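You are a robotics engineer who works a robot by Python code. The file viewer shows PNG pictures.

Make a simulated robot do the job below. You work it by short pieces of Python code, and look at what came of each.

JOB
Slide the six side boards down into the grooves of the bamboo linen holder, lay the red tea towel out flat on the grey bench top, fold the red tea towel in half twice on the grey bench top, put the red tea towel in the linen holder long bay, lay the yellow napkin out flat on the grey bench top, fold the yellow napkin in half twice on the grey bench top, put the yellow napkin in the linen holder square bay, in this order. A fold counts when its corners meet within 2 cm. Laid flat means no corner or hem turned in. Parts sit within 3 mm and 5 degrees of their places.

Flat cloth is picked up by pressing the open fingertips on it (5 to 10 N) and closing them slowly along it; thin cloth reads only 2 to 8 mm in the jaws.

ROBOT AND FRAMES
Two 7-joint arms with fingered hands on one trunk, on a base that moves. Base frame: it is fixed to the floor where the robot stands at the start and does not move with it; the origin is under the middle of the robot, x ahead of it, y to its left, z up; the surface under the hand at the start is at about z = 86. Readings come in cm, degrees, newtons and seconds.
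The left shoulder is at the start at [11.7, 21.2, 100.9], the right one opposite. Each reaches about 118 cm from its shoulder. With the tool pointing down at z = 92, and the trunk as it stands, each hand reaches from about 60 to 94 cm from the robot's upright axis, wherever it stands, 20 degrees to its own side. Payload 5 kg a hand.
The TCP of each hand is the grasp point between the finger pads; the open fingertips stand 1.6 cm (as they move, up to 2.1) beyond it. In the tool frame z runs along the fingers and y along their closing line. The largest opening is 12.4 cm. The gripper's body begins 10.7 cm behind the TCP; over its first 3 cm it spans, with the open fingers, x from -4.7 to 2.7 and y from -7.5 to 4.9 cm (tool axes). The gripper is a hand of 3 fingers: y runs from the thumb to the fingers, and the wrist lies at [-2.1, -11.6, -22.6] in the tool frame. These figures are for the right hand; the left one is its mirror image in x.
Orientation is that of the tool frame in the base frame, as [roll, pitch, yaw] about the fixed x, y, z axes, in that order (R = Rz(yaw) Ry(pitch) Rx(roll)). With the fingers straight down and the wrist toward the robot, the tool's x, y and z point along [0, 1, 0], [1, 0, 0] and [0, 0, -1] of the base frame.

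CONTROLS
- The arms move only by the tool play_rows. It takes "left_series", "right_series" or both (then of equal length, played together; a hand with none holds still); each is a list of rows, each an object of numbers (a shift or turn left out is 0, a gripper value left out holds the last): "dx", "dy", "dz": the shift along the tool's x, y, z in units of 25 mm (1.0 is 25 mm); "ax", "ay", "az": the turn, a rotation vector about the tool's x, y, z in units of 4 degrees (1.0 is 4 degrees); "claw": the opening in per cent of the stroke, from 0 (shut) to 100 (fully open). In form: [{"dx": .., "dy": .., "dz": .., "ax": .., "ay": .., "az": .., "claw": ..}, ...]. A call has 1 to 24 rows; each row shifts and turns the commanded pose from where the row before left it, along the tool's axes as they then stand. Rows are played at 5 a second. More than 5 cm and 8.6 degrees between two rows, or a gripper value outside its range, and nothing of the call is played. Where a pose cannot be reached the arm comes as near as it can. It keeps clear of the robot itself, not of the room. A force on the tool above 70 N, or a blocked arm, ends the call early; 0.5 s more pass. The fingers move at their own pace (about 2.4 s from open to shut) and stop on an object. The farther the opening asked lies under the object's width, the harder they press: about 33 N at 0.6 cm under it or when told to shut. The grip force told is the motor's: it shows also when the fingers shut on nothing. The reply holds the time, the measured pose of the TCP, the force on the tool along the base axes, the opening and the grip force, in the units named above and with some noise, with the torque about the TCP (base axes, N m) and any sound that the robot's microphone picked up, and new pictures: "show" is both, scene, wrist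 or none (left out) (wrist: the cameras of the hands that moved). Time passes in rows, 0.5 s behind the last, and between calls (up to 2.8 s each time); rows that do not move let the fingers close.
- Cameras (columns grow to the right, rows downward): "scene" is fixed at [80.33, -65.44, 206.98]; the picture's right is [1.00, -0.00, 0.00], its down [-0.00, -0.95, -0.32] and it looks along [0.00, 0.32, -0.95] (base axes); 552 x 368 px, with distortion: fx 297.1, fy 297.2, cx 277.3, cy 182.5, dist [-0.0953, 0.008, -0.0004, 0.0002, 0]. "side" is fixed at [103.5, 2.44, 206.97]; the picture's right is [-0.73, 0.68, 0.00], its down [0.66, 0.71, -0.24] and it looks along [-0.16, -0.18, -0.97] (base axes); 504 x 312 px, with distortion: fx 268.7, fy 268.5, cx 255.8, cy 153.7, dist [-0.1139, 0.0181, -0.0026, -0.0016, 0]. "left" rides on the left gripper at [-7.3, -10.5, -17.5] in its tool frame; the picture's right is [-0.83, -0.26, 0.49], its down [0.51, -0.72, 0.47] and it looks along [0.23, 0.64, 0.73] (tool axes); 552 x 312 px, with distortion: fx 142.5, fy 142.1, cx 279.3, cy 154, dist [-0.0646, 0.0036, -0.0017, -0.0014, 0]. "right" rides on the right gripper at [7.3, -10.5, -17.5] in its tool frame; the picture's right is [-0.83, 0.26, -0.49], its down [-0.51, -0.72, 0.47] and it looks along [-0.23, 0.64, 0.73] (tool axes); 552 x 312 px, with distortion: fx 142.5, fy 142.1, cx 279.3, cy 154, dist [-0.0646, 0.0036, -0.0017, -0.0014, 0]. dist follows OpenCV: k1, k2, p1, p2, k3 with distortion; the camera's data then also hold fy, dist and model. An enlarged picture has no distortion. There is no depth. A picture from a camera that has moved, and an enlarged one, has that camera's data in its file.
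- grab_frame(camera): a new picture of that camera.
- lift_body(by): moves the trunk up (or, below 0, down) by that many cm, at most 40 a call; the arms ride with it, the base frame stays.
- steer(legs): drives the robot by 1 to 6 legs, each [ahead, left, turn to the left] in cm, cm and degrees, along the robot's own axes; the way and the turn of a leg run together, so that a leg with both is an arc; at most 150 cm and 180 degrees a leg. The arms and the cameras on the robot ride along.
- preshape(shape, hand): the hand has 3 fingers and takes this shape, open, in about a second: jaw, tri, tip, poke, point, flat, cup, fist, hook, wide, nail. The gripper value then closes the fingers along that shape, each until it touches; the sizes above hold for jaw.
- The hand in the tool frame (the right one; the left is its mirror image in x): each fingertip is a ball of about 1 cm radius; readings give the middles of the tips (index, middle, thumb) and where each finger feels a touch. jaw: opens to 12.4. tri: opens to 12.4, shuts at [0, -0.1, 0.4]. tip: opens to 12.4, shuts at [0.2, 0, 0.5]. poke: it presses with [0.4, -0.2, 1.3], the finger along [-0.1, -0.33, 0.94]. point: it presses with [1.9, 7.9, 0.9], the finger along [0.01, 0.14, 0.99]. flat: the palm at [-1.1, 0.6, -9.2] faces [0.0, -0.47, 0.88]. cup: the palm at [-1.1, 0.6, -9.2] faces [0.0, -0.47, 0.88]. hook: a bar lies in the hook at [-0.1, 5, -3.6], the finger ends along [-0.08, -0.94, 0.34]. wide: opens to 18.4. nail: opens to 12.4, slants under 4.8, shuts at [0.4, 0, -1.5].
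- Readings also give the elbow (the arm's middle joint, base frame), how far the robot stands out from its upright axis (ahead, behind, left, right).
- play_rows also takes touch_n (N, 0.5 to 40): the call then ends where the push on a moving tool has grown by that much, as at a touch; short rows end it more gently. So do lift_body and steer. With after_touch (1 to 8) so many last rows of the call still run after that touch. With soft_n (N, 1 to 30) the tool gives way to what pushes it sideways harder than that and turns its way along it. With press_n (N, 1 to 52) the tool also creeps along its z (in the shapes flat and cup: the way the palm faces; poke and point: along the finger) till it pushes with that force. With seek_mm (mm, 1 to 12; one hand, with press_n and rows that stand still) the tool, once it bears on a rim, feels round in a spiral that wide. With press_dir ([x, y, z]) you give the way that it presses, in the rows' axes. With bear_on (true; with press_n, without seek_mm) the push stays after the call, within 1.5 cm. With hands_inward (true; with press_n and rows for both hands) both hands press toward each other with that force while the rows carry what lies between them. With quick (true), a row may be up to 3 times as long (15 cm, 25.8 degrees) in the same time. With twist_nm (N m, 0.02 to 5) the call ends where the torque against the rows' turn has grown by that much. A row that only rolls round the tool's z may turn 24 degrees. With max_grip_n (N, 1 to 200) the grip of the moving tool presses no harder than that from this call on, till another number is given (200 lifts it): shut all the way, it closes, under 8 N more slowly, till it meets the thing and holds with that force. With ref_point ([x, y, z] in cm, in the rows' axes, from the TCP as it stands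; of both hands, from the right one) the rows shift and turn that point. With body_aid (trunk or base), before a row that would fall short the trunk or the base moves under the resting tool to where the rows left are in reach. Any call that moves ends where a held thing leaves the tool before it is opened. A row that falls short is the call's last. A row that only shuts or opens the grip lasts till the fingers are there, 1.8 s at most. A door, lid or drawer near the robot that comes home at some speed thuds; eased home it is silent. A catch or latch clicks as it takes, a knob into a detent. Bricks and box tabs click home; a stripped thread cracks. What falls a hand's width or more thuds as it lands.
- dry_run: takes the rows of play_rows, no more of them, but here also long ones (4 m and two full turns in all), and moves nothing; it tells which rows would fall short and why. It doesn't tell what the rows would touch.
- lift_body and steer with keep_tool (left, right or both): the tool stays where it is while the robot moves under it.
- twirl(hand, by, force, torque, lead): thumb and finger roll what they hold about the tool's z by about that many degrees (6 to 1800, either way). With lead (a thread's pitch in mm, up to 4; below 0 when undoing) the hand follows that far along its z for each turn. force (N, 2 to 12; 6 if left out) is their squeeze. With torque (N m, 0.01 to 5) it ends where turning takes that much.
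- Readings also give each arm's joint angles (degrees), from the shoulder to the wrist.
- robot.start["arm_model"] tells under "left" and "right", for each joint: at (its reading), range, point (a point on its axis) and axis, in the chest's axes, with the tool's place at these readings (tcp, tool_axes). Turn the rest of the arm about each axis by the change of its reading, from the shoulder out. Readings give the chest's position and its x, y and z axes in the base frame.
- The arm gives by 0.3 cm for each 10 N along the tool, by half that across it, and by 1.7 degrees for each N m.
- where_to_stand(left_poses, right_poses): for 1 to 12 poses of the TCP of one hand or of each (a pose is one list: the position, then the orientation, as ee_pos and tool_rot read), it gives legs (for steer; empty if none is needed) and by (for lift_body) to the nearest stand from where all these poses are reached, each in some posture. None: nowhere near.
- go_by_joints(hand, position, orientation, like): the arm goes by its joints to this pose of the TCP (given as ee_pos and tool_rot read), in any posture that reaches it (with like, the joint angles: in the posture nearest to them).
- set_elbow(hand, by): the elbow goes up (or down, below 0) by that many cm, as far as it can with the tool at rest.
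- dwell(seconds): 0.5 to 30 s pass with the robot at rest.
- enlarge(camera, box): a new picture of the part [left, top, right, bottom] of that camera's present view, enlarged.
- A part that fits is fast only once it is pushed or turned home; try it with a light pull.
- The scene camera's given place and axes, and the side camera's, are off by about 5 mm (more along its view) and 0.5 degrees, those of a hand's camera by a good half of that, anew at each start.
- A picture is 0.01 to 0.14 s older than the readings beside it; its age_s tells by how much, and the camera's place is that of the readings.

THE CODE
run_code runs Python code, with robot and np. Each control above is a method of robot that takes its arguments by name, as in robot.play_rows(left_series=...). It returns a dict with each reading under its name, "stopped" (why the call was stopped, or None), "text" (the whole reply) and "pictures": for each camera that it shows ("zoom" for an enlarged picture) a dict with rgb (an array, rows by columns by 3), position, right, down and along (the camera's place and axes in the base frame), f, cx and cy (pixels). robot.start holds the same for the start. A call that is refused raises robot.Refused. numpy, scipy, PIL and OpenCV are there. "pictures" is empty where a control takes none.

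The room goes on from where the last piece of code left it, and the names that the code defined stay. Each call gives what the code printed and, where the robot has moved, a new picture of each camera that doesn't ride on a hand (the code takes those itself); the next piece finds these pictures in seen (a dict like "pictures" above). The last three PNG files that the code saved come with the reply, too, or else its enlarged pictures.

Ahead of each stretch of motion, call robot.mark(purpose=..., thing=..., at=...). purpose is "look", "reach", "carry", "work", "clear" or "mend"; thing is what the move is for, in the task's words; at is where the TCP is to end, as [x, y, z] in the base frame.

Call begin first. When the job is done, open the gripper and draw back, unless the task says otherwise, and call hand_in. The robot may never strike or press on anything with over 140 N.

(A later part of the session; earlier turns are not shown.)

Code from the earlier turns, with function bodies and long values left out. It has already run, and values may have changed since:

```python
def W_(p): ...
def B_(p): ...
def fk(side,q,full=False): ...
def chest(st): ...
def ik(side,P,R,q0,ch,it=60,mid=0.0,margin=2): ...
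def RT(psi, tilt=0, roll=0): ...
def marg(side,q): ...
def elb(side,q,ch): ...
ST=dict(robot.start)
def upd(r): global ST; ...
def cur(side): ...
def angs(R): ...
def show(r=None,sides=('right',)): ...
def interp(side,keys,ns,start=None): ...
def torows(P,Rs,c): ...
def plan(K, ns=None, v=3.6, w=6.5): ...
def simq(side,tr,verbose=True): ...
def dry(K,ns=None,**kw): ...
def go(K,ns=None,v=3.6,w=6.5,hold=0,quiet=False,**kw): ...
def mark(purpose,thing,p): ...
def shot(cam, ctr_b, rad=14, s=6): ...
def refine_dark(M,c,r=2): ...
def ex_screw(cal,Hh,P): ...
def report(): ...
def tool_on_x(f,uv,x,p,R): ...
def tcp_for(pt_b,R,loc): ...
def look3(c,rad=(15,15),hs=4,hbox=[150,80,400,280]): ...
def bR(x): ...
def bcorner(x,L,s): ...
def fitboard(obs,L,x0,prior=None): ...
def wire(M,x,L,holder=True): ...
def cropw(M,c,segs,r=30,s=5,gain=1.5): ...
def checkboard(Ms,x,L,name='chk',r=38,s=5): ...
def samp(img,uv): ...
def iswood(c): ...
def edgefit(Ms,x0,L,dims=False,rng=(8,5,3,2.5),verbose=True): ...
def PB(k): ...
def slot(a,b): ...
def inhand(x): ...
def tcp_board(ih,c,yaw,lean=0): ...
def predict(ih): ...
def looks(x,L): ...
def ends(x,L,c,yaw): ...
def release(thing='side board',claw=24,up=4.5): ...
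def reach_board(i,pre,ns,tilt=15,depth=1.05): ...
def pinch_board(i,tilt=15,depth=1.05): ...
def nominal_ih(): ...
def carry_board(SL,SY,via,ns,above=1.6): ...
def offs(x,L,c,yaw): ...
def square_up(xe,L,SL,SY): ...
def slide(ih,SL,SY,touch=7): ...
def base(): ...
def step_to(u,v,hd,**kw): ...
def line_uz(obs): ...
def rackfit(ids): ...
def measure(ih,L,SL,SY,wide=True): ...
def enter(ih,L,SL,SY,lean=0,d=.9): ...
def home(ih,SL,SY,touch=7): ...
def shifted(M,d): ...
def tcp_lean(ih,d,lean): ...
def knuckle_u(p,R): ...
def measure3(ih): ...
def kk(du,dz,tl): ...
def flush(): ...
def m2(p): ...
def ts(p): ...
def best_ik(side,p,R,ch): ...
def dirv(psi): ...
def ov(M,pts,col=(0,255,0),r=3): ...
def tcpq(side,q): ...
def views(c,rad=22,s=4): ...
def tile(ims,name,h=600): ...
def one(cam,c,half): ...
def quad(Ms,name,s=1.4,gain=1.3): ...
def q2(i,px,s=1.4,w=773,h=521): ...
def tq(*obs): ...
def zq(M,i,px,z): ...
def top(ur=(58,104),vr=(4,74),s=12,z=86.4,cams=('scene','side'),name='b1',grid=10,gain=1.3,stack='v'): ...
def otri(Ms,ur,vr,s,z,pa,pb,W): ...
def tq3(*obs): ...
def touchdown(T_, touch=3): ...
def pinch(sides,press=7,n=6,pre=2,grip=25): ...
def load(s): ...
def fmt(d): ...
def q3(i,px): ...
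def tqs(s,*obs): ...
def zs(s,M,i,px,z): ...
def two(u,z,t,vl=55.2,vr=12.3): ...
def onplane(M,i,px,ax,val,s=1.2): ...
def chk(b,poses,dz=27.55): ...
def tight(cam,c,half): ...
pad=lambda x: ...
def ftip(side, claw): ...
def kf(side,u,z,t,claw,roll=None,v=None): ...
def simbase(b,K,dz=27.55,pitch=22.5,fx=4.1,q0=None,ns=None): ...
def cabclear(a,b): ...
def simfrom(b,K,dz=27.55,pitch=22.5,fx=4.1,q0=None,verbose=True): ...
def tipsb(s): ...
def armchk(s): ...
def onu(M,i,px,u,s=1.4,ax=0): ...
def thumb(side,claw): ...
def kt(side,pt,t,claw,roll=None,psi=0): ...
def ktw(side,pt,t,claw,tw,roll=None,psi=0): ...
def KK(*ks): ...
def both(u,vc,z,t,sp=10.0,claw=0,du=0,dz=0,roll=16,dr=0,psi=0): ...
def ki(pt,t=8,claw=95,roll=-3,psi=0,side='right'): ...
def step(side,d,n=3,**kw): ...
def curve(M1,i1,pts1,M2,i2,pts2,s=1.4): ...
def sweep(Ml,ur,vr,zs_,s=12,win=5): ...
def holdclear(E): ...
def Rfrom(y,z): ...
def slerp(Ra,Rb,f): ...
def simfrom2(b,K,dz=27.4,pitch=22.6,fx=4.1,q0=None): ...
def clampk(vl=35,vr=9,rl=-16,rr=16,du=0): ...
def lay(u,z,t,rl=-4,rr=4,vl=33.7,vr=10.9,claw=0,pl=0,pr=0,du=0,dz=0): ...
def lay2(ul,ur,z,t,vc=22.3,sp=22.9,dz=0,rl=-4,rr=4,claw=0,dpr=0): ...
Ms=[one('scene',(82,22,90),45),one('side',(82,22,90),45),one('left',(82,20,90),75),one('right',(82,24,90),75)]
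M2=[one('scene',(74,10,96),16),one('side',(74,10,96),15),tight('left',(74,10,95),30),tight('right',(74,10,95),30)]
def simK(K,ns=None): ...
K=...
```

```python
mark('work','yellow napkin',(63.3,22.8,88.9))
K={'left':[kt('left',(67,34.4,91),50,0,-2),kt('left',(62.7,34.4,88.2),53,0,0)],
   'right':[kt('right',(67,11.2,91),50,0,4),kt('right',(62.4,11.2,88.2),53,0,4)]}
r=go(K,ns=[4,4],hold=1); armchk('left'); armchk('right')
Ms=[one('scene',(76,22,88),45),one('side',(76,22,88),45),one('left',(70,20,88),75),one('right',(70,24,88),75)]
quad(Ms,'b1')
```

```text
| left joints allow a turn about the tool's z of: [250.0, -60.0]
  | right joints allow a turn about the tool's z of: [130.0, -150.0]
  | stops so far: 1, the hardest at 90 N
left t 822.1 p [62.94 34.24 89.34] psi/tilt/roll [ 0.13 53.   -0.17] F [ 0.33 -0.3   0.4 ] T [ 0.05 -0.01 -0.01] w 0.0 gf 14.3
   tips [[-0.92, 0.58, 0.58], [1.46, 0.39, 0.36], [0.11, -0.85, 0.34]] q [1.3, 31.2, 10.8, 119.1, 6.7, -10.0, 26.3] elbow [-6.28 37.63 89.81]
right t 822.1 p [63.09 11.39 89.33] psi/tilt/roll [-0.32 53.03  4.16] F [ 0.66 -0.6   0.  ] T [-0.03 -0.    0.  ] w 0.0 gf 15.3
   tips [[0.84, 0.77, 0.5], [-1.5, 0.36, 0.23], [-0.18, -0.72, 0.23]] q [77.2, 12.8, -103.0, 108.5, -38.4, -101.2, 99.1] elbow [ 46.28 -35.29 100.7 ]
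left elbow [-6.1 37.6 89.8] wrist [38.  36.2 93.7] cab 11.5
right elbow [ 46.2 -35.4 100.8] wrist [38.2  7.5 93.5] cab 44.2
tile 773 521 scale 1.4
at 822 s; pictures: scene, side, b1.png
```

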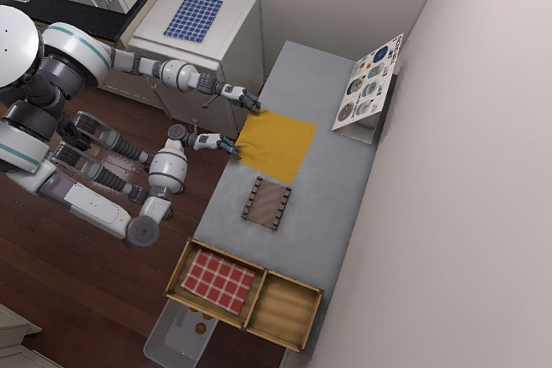

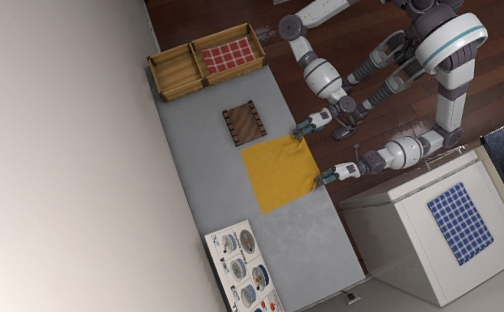

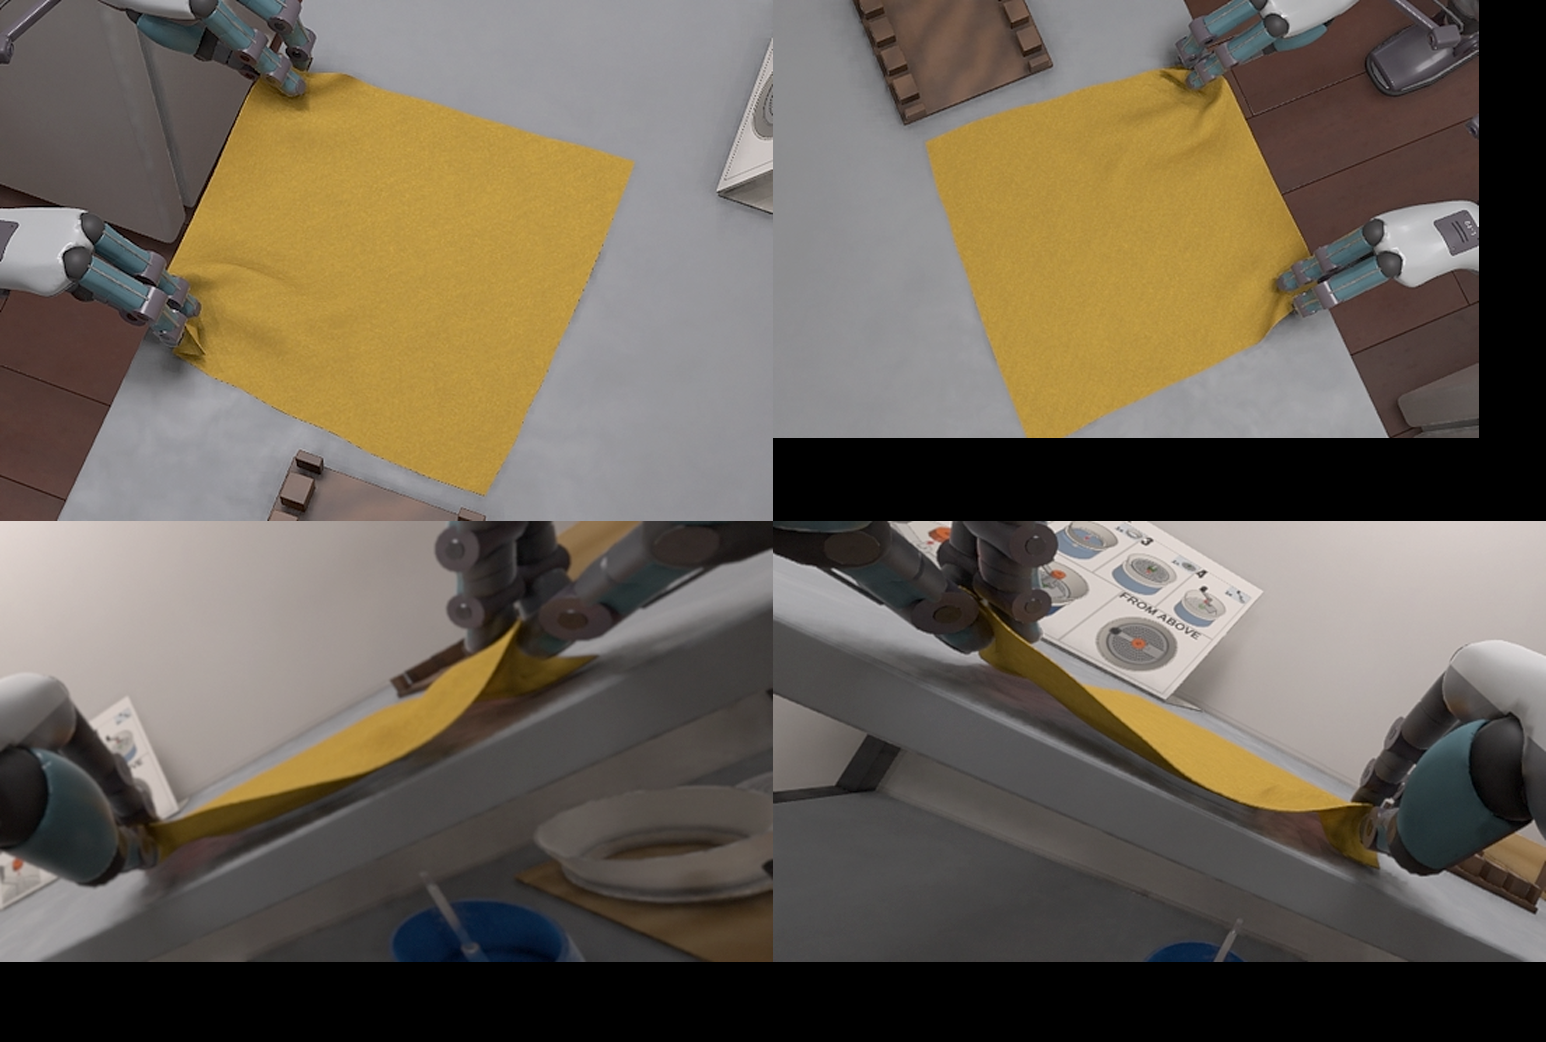

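```python
print(zs(1.4,Ms[0],0,(633,162),86.6),zs(1.4,Ms[0],0,(487,495),86.6),zs(1.4,Ms[1],1,(926,143),86.6))
mark('clear','yellow napkin',(57,22.8,90.5))
K={'left':[kt('left',(62.7,34.4,88.1),53,20,0),kt('left',(59,34.4,88.1),53,28,0),kt('left',(56,34.4,88.6),53,30,0)],
   'right':[kt('right',(62.4,11.2,88.1),53,16,4),kt('right',(59,11.0,88.1),53,20,4),kt('right',(56,10.8,88.6),53,24,4)]}
r=go(K,ns=[4,4,2],hold=2); armchk('left')
Ms=[one('scene',(76,22,88),45),one('side',(76,22,88),47),one('scene',(64,10,88),15),one('side',(64,10,88),15)]
quad(Ms,'b1')
Mh=[one('left',(64,22,88),75),one('right',(64,22,88),75),tight('left',(64,10,88),25),tight('right',(64,35,88),25)]
quad(Mh,'b2')
```

```text
[91.66 38.07 86.6 ] [90.45  7.2  86.6 ] [90.25  7.48 86.6 ]
  | left joints allow a turn about the tool's z of: [250.0, -40.0]
  | right joints allow a turn about the tool's z of: [120.0, -170.0]
  | stops so far: 1, the hardest at 90 N
left t 825.2 p [57.59 34.32 91.26] psi/tilt/roll [ 0.2 52.9 -0. ] F [ 0.61 -0.19  0.  ] T [-0.01  0.02 -0.01] w 3.69 gf 0.1
   tips [[-0.93, 2.85, 0.56], [1.64, 2.8, 0.4], [0.0, -2.96, 0.34]] q [-7.2, 31.0, 15.9, 125.6, 7.6, -9.5, 27.0] elbow [-11.54  37.62  91.98]
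right t 825.2 p [57.24 10.7  90.72] psi/tilt/roll [-0.21 52.93  4.15] F [-0.41 -0.05  0.1 ] T [-0.01 -0.    0.03] w 2.92 gf 0.1
   tips [[0.87, 2.38, 0.5], [-1.56, 2.61, 0.53], [-0.02, -2.65, 0.37]] q [67.0, 14.1, -96.7, 115.0, -48.0, -101.1, 88.9] elbow [ 40.82 -36.57  94.83]
left elbow [-11.7  37.5  92. ] wrist [32.4 36.3 95.6] cab 13.1
tile 773 521 scale 1.4
tile 773 521 scale 1.4
at 825 s; pictures: scene, side, b1.png, b2.png
```

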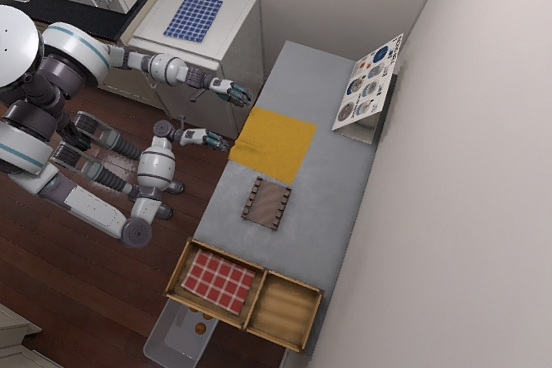

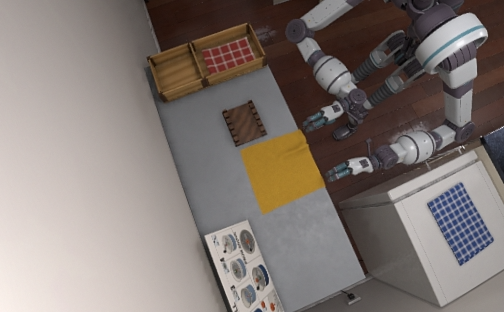

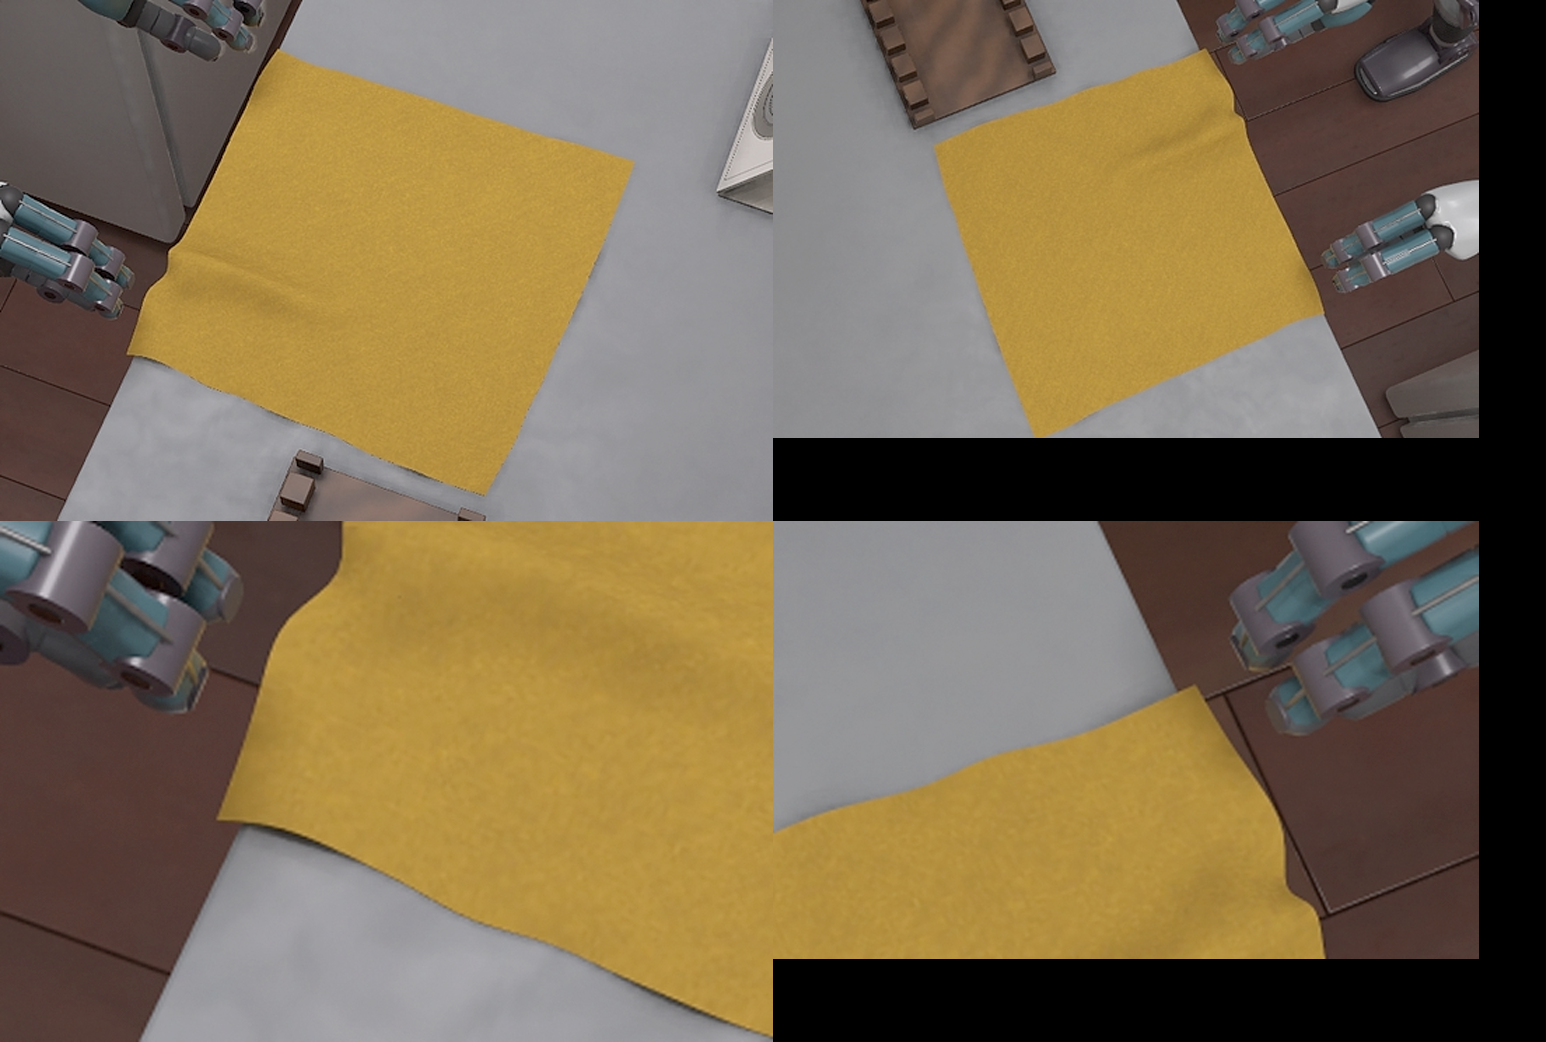

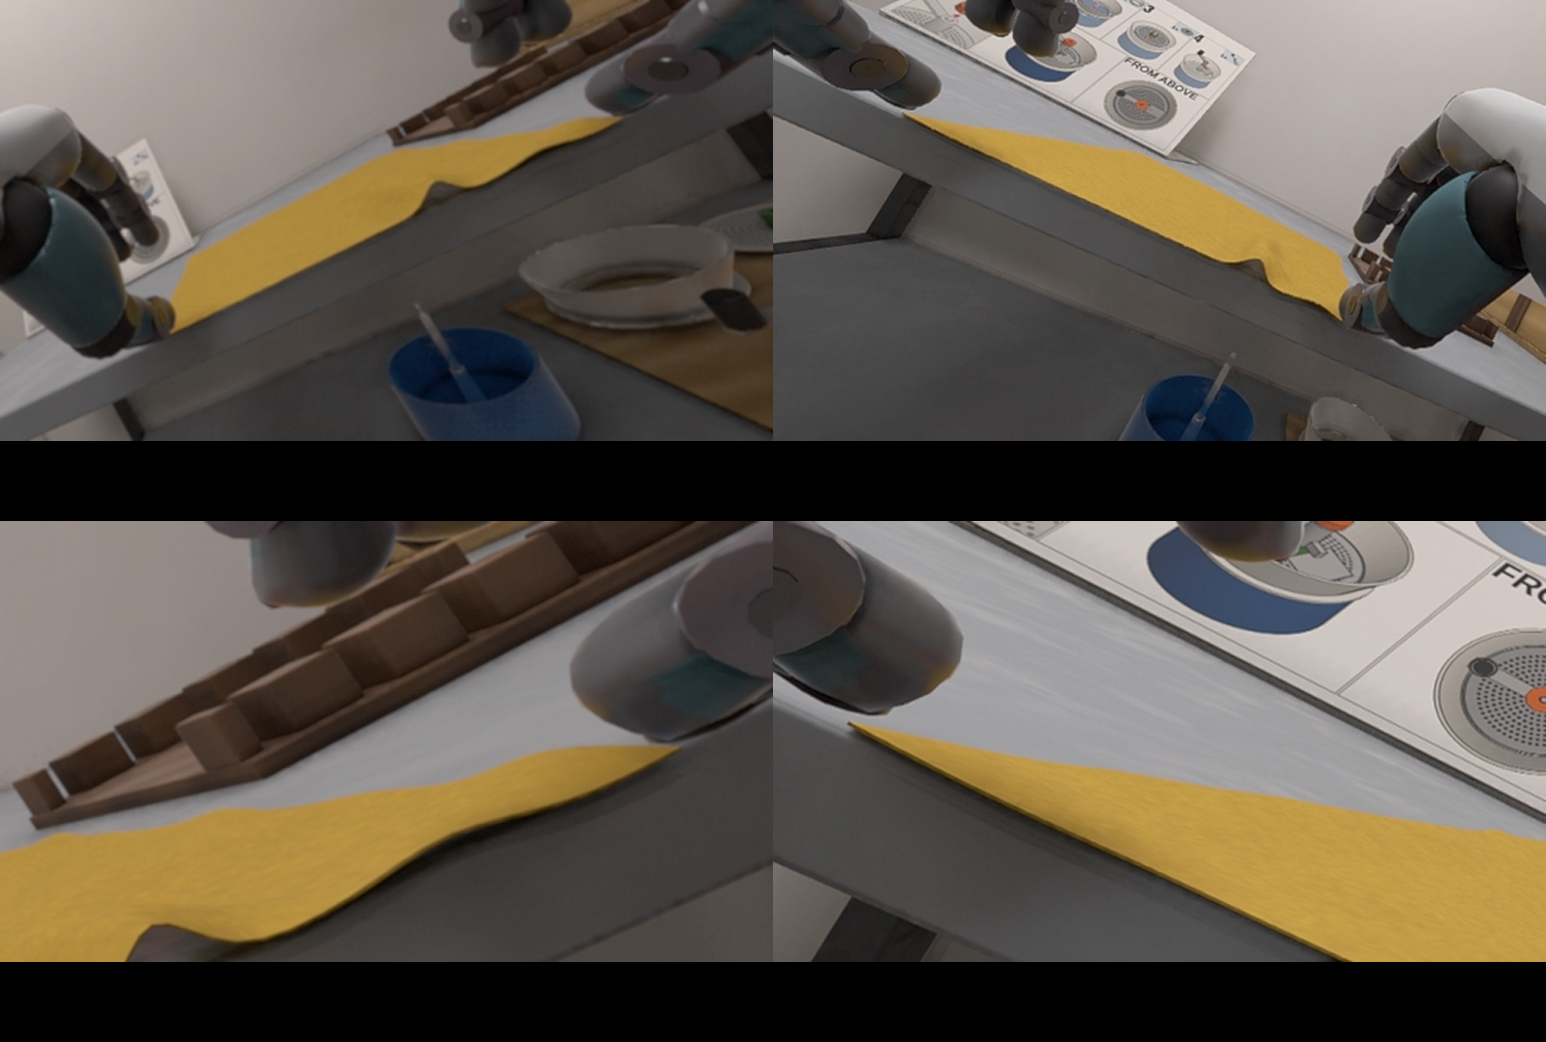

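```python
C={'NL':tqs(1.4,(Ms[0],0,(277,49)),(Ms[1],1,(1324,314))),'FL':tqs(1.4,(Ms[0],0,(633,162)),(Ms[1],1,(1037,437))),
'FR':tqs(1.4,(Ms[0],0,(487,495)),(Ms[1],1,(934,146))),'NR':tqs(1.4,(Ms[2],2,(218,819)),(Ms[3],3,(1196,685)))}
for k in C: print(k,C[k])
print('edge',zs(1.4,Ms[2],2,(243,828),86.2),zs(1.4,Ms[3],3,(1176,689),86.2),zs(1.4,Ms[1],1,(1325,318),86.2),zs(1.4,Ms[0],0,(280,46),86.2))
print('ridge',onu(Mh[0],0,(436,181),60.2),onu(Mh[1],1,(1255,259),60.2),onu(Mh[0],0,(380,232),60.2),onu(Mh[1],1,(1180,245),60.2))
Mt=top((55,97),(2,43),s=18,stack='h',grid=5)
```

```text
NL (array([60.61, 37.78, 85.98]), array([0.06, 0.06]))
FL (array([91.62, 38.13, 86.5 ]), array([0.03, 0.03]))
FR (array([90.35,  7.32, 86.2 ]), array([0.07, 0.07]))
NR (array([60.13,  8.08, 86.03]), array([0.02, 0.02]))
edge [60.91  8.03 86.2 ] [60.82  8.   86.2 ] [60.81 38.18 86.2 ] [60.74 38.02 86.2 ]
ridge [60.2  16.65 87.46] [60.2  17.08 87.34] [60.2  20.63 86.23] [60.2  21.54 86.14]
at 825 s; pictures: b1.png
```

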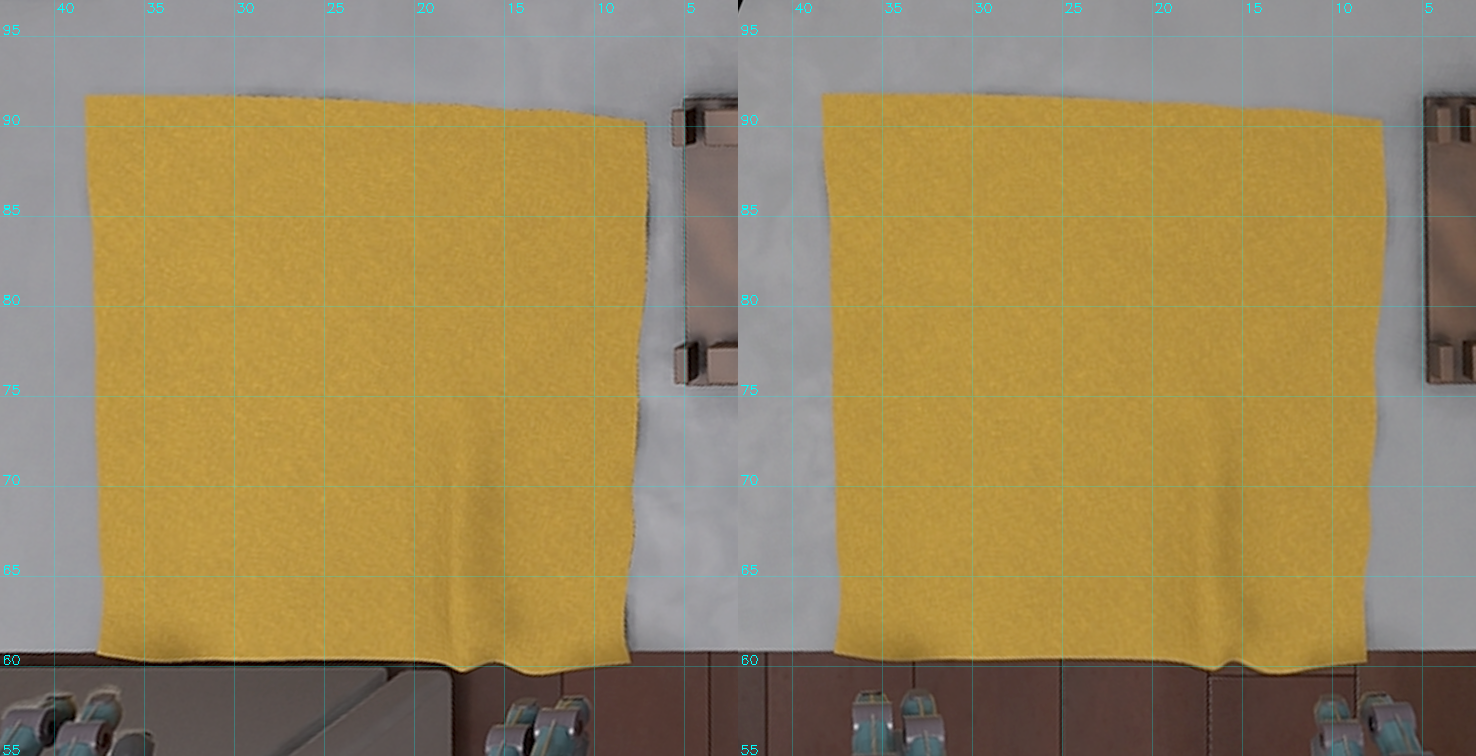

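```python
def up(u,v,z,t,claw,roll=0,psi=0): return (np.array([u,v,z],float),RT(psi,t,roll),claw)
for cl in (100,):
  for rr in (0,4,8):
    K={'left':[up(66,34.5,94.5,28,70),up(73.5,34.3,90.3,3,cl),up(73.5,34.3,88.2,1.5,cl)],'right':[up(66,11,94.5,28,70,rr),up(73.5,11.3,90.3,3,cl,rr),up(73.5,11.3,88.2,1.5,cl,rr)]}
    simK(K)
dry(K)
for s in K:
    p,R,c=K[s][-1]; print([ (p+B_(R@np.array(t))).round(2) for t in ([0.9,7.1,0.4],[-1.6,7.2,0.5],[0,-7.2,0.2])])
```

```text
left [4 4 2] err 0.00 marg 17 cab 10.7 hold 44 [ 47.  54. -24. 103.  43. -66.  25.] [ 20.  51. 103.]
right [4 4 2] err 0.00 marg 18 cab 44.8 hold 20 [ 64.   2. -53.  93.   3. -94.  55.] [ 41. -27.  95.]
left [4 4 2] err 0.00 marg 17 cab 10.7 hold 44 [ 47.  54. -24. 103.  43. -66.  25.] [ 20.  51. 103.]
right [4 4 2] err 0.00 marg 18 cab 44.8 hold 19 [ 65.   4. -55.  94.   7. -92.  59.] [ 42. -29.  95.]
left [4 4 2] err 0.00 marg 17 cab 10.7 hold 44 [ 47.  54. -24. 103.  43. -66.  25.] [ 20.  51. 103.]
right [4 4 2] err 0.00 marg 18 cab 44.8 hold 19 [ 66.   7. -56.  96.  10. -88.  63.] [ 42. -31.  96.]
ns [4 4 2]
left sim: max err 0.00 min margin 17 elbow zmin 92 end q [ 47.  54. -24. 103.  43. -66.  25.] elbow [ 20.06  50.93 103.45]
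right sim: max err 0.00 min margin 18 elbow zmin 90 end q [ 66.   7. -56.  96.  10. -88.  63.] elbow [ 42.23 -31.25  95.55]
every row is in reach
left fingertips at the last pose, as now bent (base frame): [[83.1, 3.6, 87.7], [84.0, 5.9, 87.7], [78.1, 6.5, 87.8]]
right fingertips at the last pose, as now bent (base frame): [[75.2, -16.2, 87.9], [74.4, -18.5, 87.5], [70.2, -15.2, 87.7]]
[array([80.61, 35.2 , 87.99]), array([80.71, 32.7 , 87.89]), array([66.31, 34.3 , 87.81])]
[array([80.6 , 12.25, 88.12]), array([80.72,  9.79, 87.67]), array([66.31, 11.33, 87.81])]
at 825 s; pictures: scene, side
```

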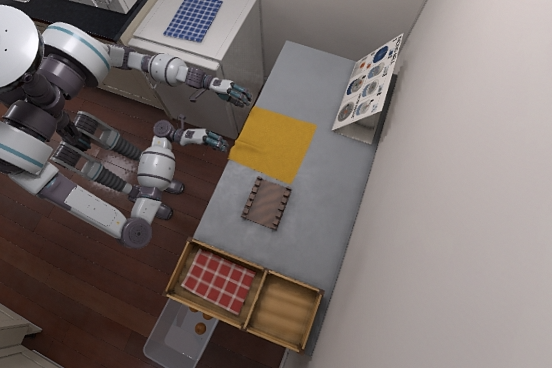

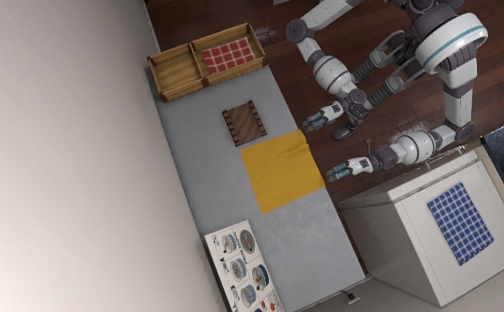

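```python
K={'left':[up(65,34.5,94.8,29,70),up(73.3,34.3,90.3,4,100),up(73.5,34.3,88.0,1.0,100)],'right':[up(65,11,94.8,29,70,2),up(73.3,11.3,90.3,4,100),up(73.5,11.3,88.0,1.0,100)]}
mark('reach','yellow napkin',(73.5,22.8,88))
r=go(K,ns=[5,5,3],hold=1)
for s in K: print(tipsb(s).round(2))
z=[{'dx':0.}]*6
mark('work','yellow napkin',(75.2,22.5,87.5))
r=upd(robot.play_rows(left_series=z,right_series=z,press_n=4)); show(r,('left','right'))
for s in K: print(tipsb(s).round(2))
```

```text
| left joints allow a turn about the tool's z of: [190.0, -80.0]
  | right joints allow a turn about the tool's z of: [40.0, -220.0]
  | stops so far: 1, the hardest at 90 N
left t 828.3 p [73.41 34.44 87.96] psi/tilt/roll [-0.1  1.2  0.2] F [-0.95 -0.58  0.6 ] T [ 0.01 -0.04 -0.01] w 11.82 gf 0.0
   tips [[-0.81, 7.07, 0.38], [1.56, 7.15, 0.48], [0.0, -7.2, 0.24]] q [45.2, 51.1, -20.6, 103.1, 41.9, -68.2, 22.6] elbow [ 19.93  49.72 101.53]
right t 828.3 p [73.55 11.16 88.03] psi/tilt/roll [-0.  1.  0.] F [0.69 0.16 0.8 ] T [ 0.06 -0.02  0.02] w 11.53 gf 0.0
   tips [[0.9, 7.05, 0.37], [-1.56, 7.23, 0.46], [-0.07, -7.11, 0.21]] q [72.9, 7.2, -64.2, 92.7, 13.8, -92.8, 65.6] elbow [ 45.79 -30.97  99.59]
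[[80.48 33.61 87.73]
 [80.57 35.98 87.64]
 [66.21 34.45 87.57]]
[[80.61 12.06 87.78]
 [80.79  9.6  87.7 ]
 [66.45 11.09 87.7 ]]
  | left joints allow a turn about the tool's z of: [190.0, -80.0]
  | right joints allow a turn about the tool's z of: [40.0, -220.0]
  | stops so far: 1, the hardest at 90 N
left t 830.0 p [73.48 34.46 87.38] psi/tilt/roll [-0.11  1.2   0.3 ] F [1.49 0.58 3.5 ] T [0.02 0.11 0.05] w 11.81 gf 0.0
   tips [[-0.81, 7.07, 0.38], [1.63, 7.21, 0.49], [0.0, -7.2, 0.24]] q [45.0, 50.9, -20.7, 102.8, 41.7, -67.8, 22.5] elbow [ 19.65  49.51 101.41]
right t 830.0 p [73.6  11.13 87.33] psi/tilt/roll [-0.1  1.2 -0. ] F [ 0.26 -0.11  3.7 ] T [-0.04 -0.12 -0.09] w 11.87 gf 0.1
   tips [[0.9, 7.05, 0.37], [-1.51, 7.21, 0.47], [0.02, -7.36, 0.14]] q [72.5, 7.3, -64.4, 92.4, 13.2, -92.3, 65.8] elbow [ 45.42 -30.98  99.37]
[[80.56 33.63 87.14]
 [80.7  36.07 87.05]
 [66.29 34.47 86.99]]
[[80.65 12.02 87.11]
 [80.81  9.6  87.01]
 [66.24 11.16 87.04]]
at 830 s; pictures: scene, side
```

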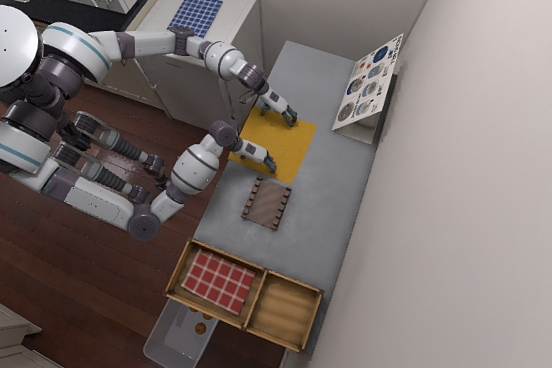

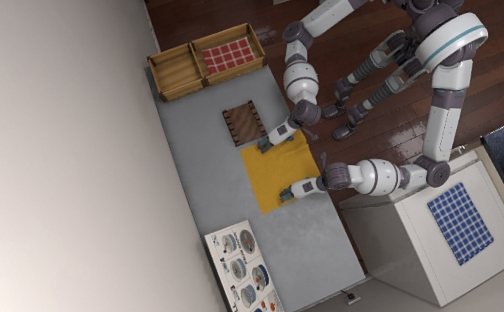

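```python
r=upd(robot.play_rows(left_series=step('left',(1.7,0.25,0),5),right_series=step('right',(2.3,-0.9,0),5),press_n=4)); show(r,('left','right'))
Ms=[one('scene',(76,22,88),45),one('side',(76,22,88),47),one('left',(70,22,88),75),one('right',(70,22,88),75)]
quad(Ms,'b2')
Mt=top((55,97),(2,43),s=18,stack='h',grid=5)
```

```text
| left joints allow a turn about the tool's z of: [190.0, -80.0]
  | right joints allow a turn about the tool's z of: [50.0, -210.0]
  | stops so far: 1, the hardest at 90 N
left t 831.5 p [75.04 34.57 87.47] psi/tilt/roll [-0.1  1.2  0.2] F [-1.61  0.56  4.3 ] T [ 0.01 -0.07  0.02] w 11.3 gf 0.1
   tips [[-0.81, 7.07, 0.38], [1.63, 7.21, 0.49], [-0.04, -6.94, 0.12]] q [47.2, 49.6, -21.5, 100.1, 41.8, -67.8, 21.0] elbow [ 21.24  48.93 101.39]
right t 831.5 p [75.79 10.12 87.47] psi/tilt/roll [-0.   1.2  0. ] F [-1.16  0.51  4.7 ] T [-0.03 -0.02  0.  ] w 11.4 gf 0.1
   tips [[0.9, 7.05, 0.37], [-1.63, 7.14, 0.48], [0.16, -6.83, 0.22]] q [73.3, 7.5, -63.3, 89.9, 14.0, -90.3, 64.0] elbow [ 45.9  -31.17  99.61]
tile 773 521 scale 1.4
at 833 s; pictures: scene, side, b2.png, b1.png
```

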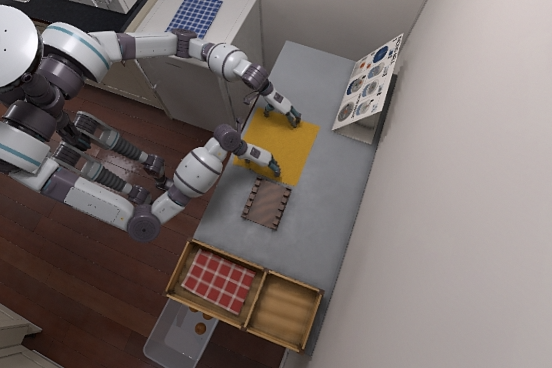

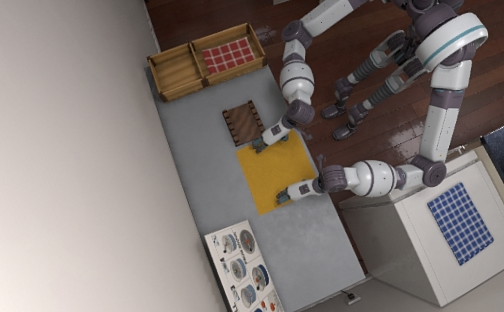

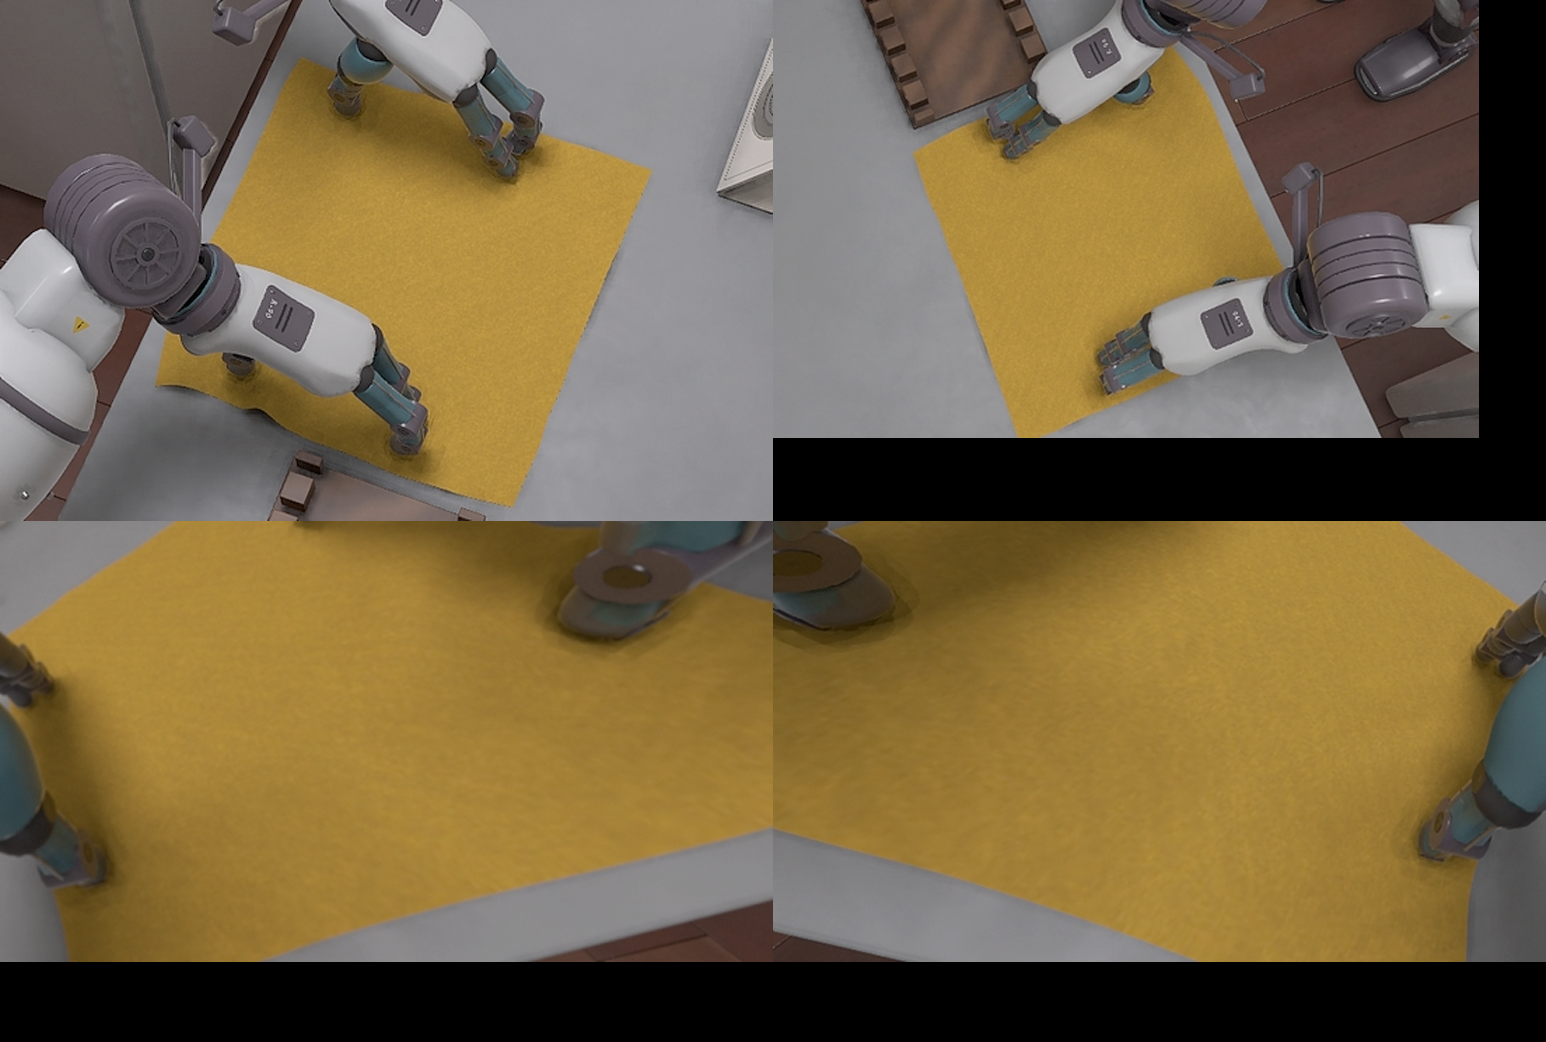

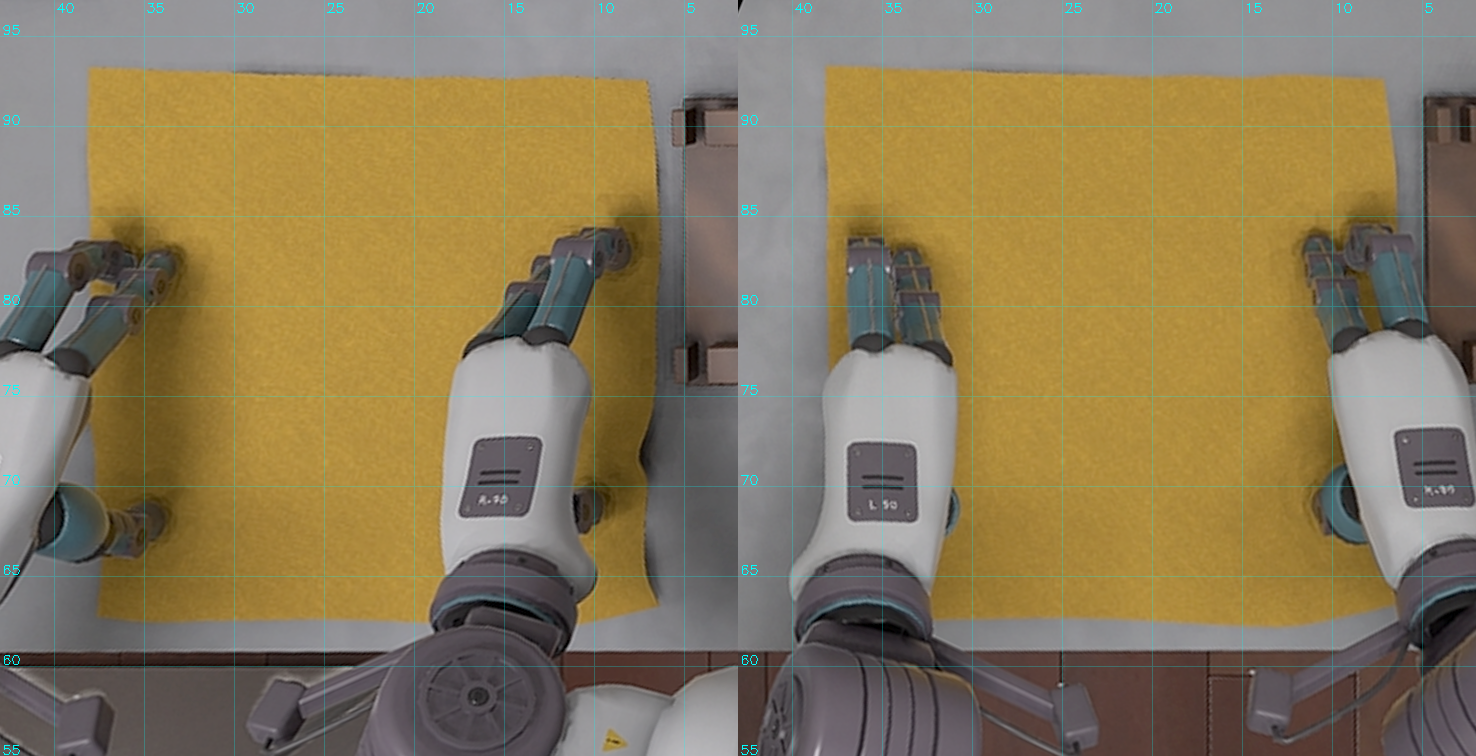

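```python
VV={'left':35.6,'right':8.6}
for rl in (0,5,10):
    ROLL={'left':rl,'right':4}
    K={s:[up(cur(s)[0][0]-.3,cur(s)[0][1],89.3,2,100),up(72,(VV[s]+cur(s)[0][1])/2,93,13,100,ROLL[s]/2),kf(s,68,94.5,35,100),kf(s,66.8,88.0,48,100),kf(s,61.3,87.2,48,100),
          kt(s,(57.3,VV[s],79),69,62),kt(s,(59.1,VV[s],81.8),77,36),kt(s,(59.1,VV[s],84.3),76,16),kt(s,(59.1,VV[s],86.2),72,0)] for s in VV}
    print(rl); simK(K)
```

```text
0
left [2 3 4 3 3 4 2 2 1] err 0.00 marg 19 cab 11.3 hold 42 [ -1.  18.  16. 110.  -6.  21.  31.] [-9. 28. 86.]
right [2 3 4 3 3 4 2 2 1] err 0.00 marg 19 cab 46.1 hold 16 [ 37.  14. -71. 103. -91. -70.  94.] [ 21. -37.  83.]
5
left [2 3 4 3 3 4 2 2 1] err 0.00 marg 18 cab 11.0 hold 42 [  1.  11.  20. 111. -18.  20.  36.] [-8. 22. 84.]
right [2 3 4 3 3 4 2 2 1] err 0.00 marg 19 cab 46.1 hold 16 [ 37.  14. -71. 103. -91. -70.  94.] [ 21. -37.  83.]
10
left [2 3 4 3 3 4 2 2 1] err 0.00 marg 17 cab 10.9 hold 42 [  3.   4.  23. 112. -29.  19.  40.] [-7. 17. 83.]
right [2 3 4 3 3 4 2 2 1] err 0.00 marg 19 cab 46.1 hold 16 [ 37.  14. -71. 103. -91. -70.  94.] [ 21. -37.  83.]
at 833 s; pictures: none, as the robot has not moved
```

```python
ROLL={'left':0,'right':3}
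K={s:[up(cur(s)[0][0]-.3,cur(s)[0][1],89.3,2,100),up(72,(VV[s]+cur(s)[0][1])/2,93.2,13,100,ROLL[s]/2),kf(s,68,94.8,35,100),kf(s,66.8,88.6,48,100)] for s in VV}
mark('reach','yellow napkin',(62,22,83.7))
r=go(K,ns=[3,3,5,5],hold=3); armchk('left'); armchk('right')
for s in K: print(tipsb(s).round(2))
Ms=[one('scene',(76,22,88),45),one('side',(76,22,88),47),one('left',(66,22,88),75),one('right',(66,22,88),75)]
quad(Ms,'b2')
Mt=top((55,97),(2,43),s=18,stack='h',grid=5)
```

```text
| left joints allow a turn about the tool's z of: [250.0, -60.0]
  | right joints allow a turn about the tool's z of: [140.0, -150.0]
  | stops so far: 1, the hardest at 90 N
left t 837.2 p [61.66 35.71 83.43] psi/tilt/roll [-0.09 48.2  -0.15] F [-0.22  0.02 -0.5 ] T [ 0.02  0.03 -0.03] w 11.88 gf 0.0
   tips [[-0.81, 7.07, 0.38], [1.63, 7.21, 0.49], [0.03, -7.31, 0.22]] q [-0.7, 33.2, 9.3, 114.6, 6.4, -8.2, 27.9] elbow [-7.09 39.17 90.96]
right t 837.2 p [61.63  8.58 83.32] psi/tilt/roll [ 0.31 47.67  2.82] F [-0.07  0.19  0.4 ] T [ 0.01 -0.01  0.  ] w 11.95 gf 0.1
   tips [[0.9, 7.05, 0.37], [-1.61, 7.24, 0.47], [0.06, -7.21, 0.23]] q [61.8, 16.9, -91.1, 108.1, -45.7, -91.1, 91.7] elbow [ 37.78 -38.79  92.45]
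left elbow [-7.1 38.9 90.9] wrist [37.2 37.9 89.8] cab 11.3
right elbow [ 37.8 -39.   92.6] wrist [37.2  5.3 90. ] cab 46.0
[[66.65 34.9  88.45]
 [66.83 37.33 88.48]
 [56.95 35.75 77.83]]
[[66.61  9.52 88.31]
 [66.92  7.02 88.3 ]
 [56.94  8.62 77.84]]
tile 773 521 scale 1.4
at 837 s; pictures: scene, side, b2.png, b1.png
```

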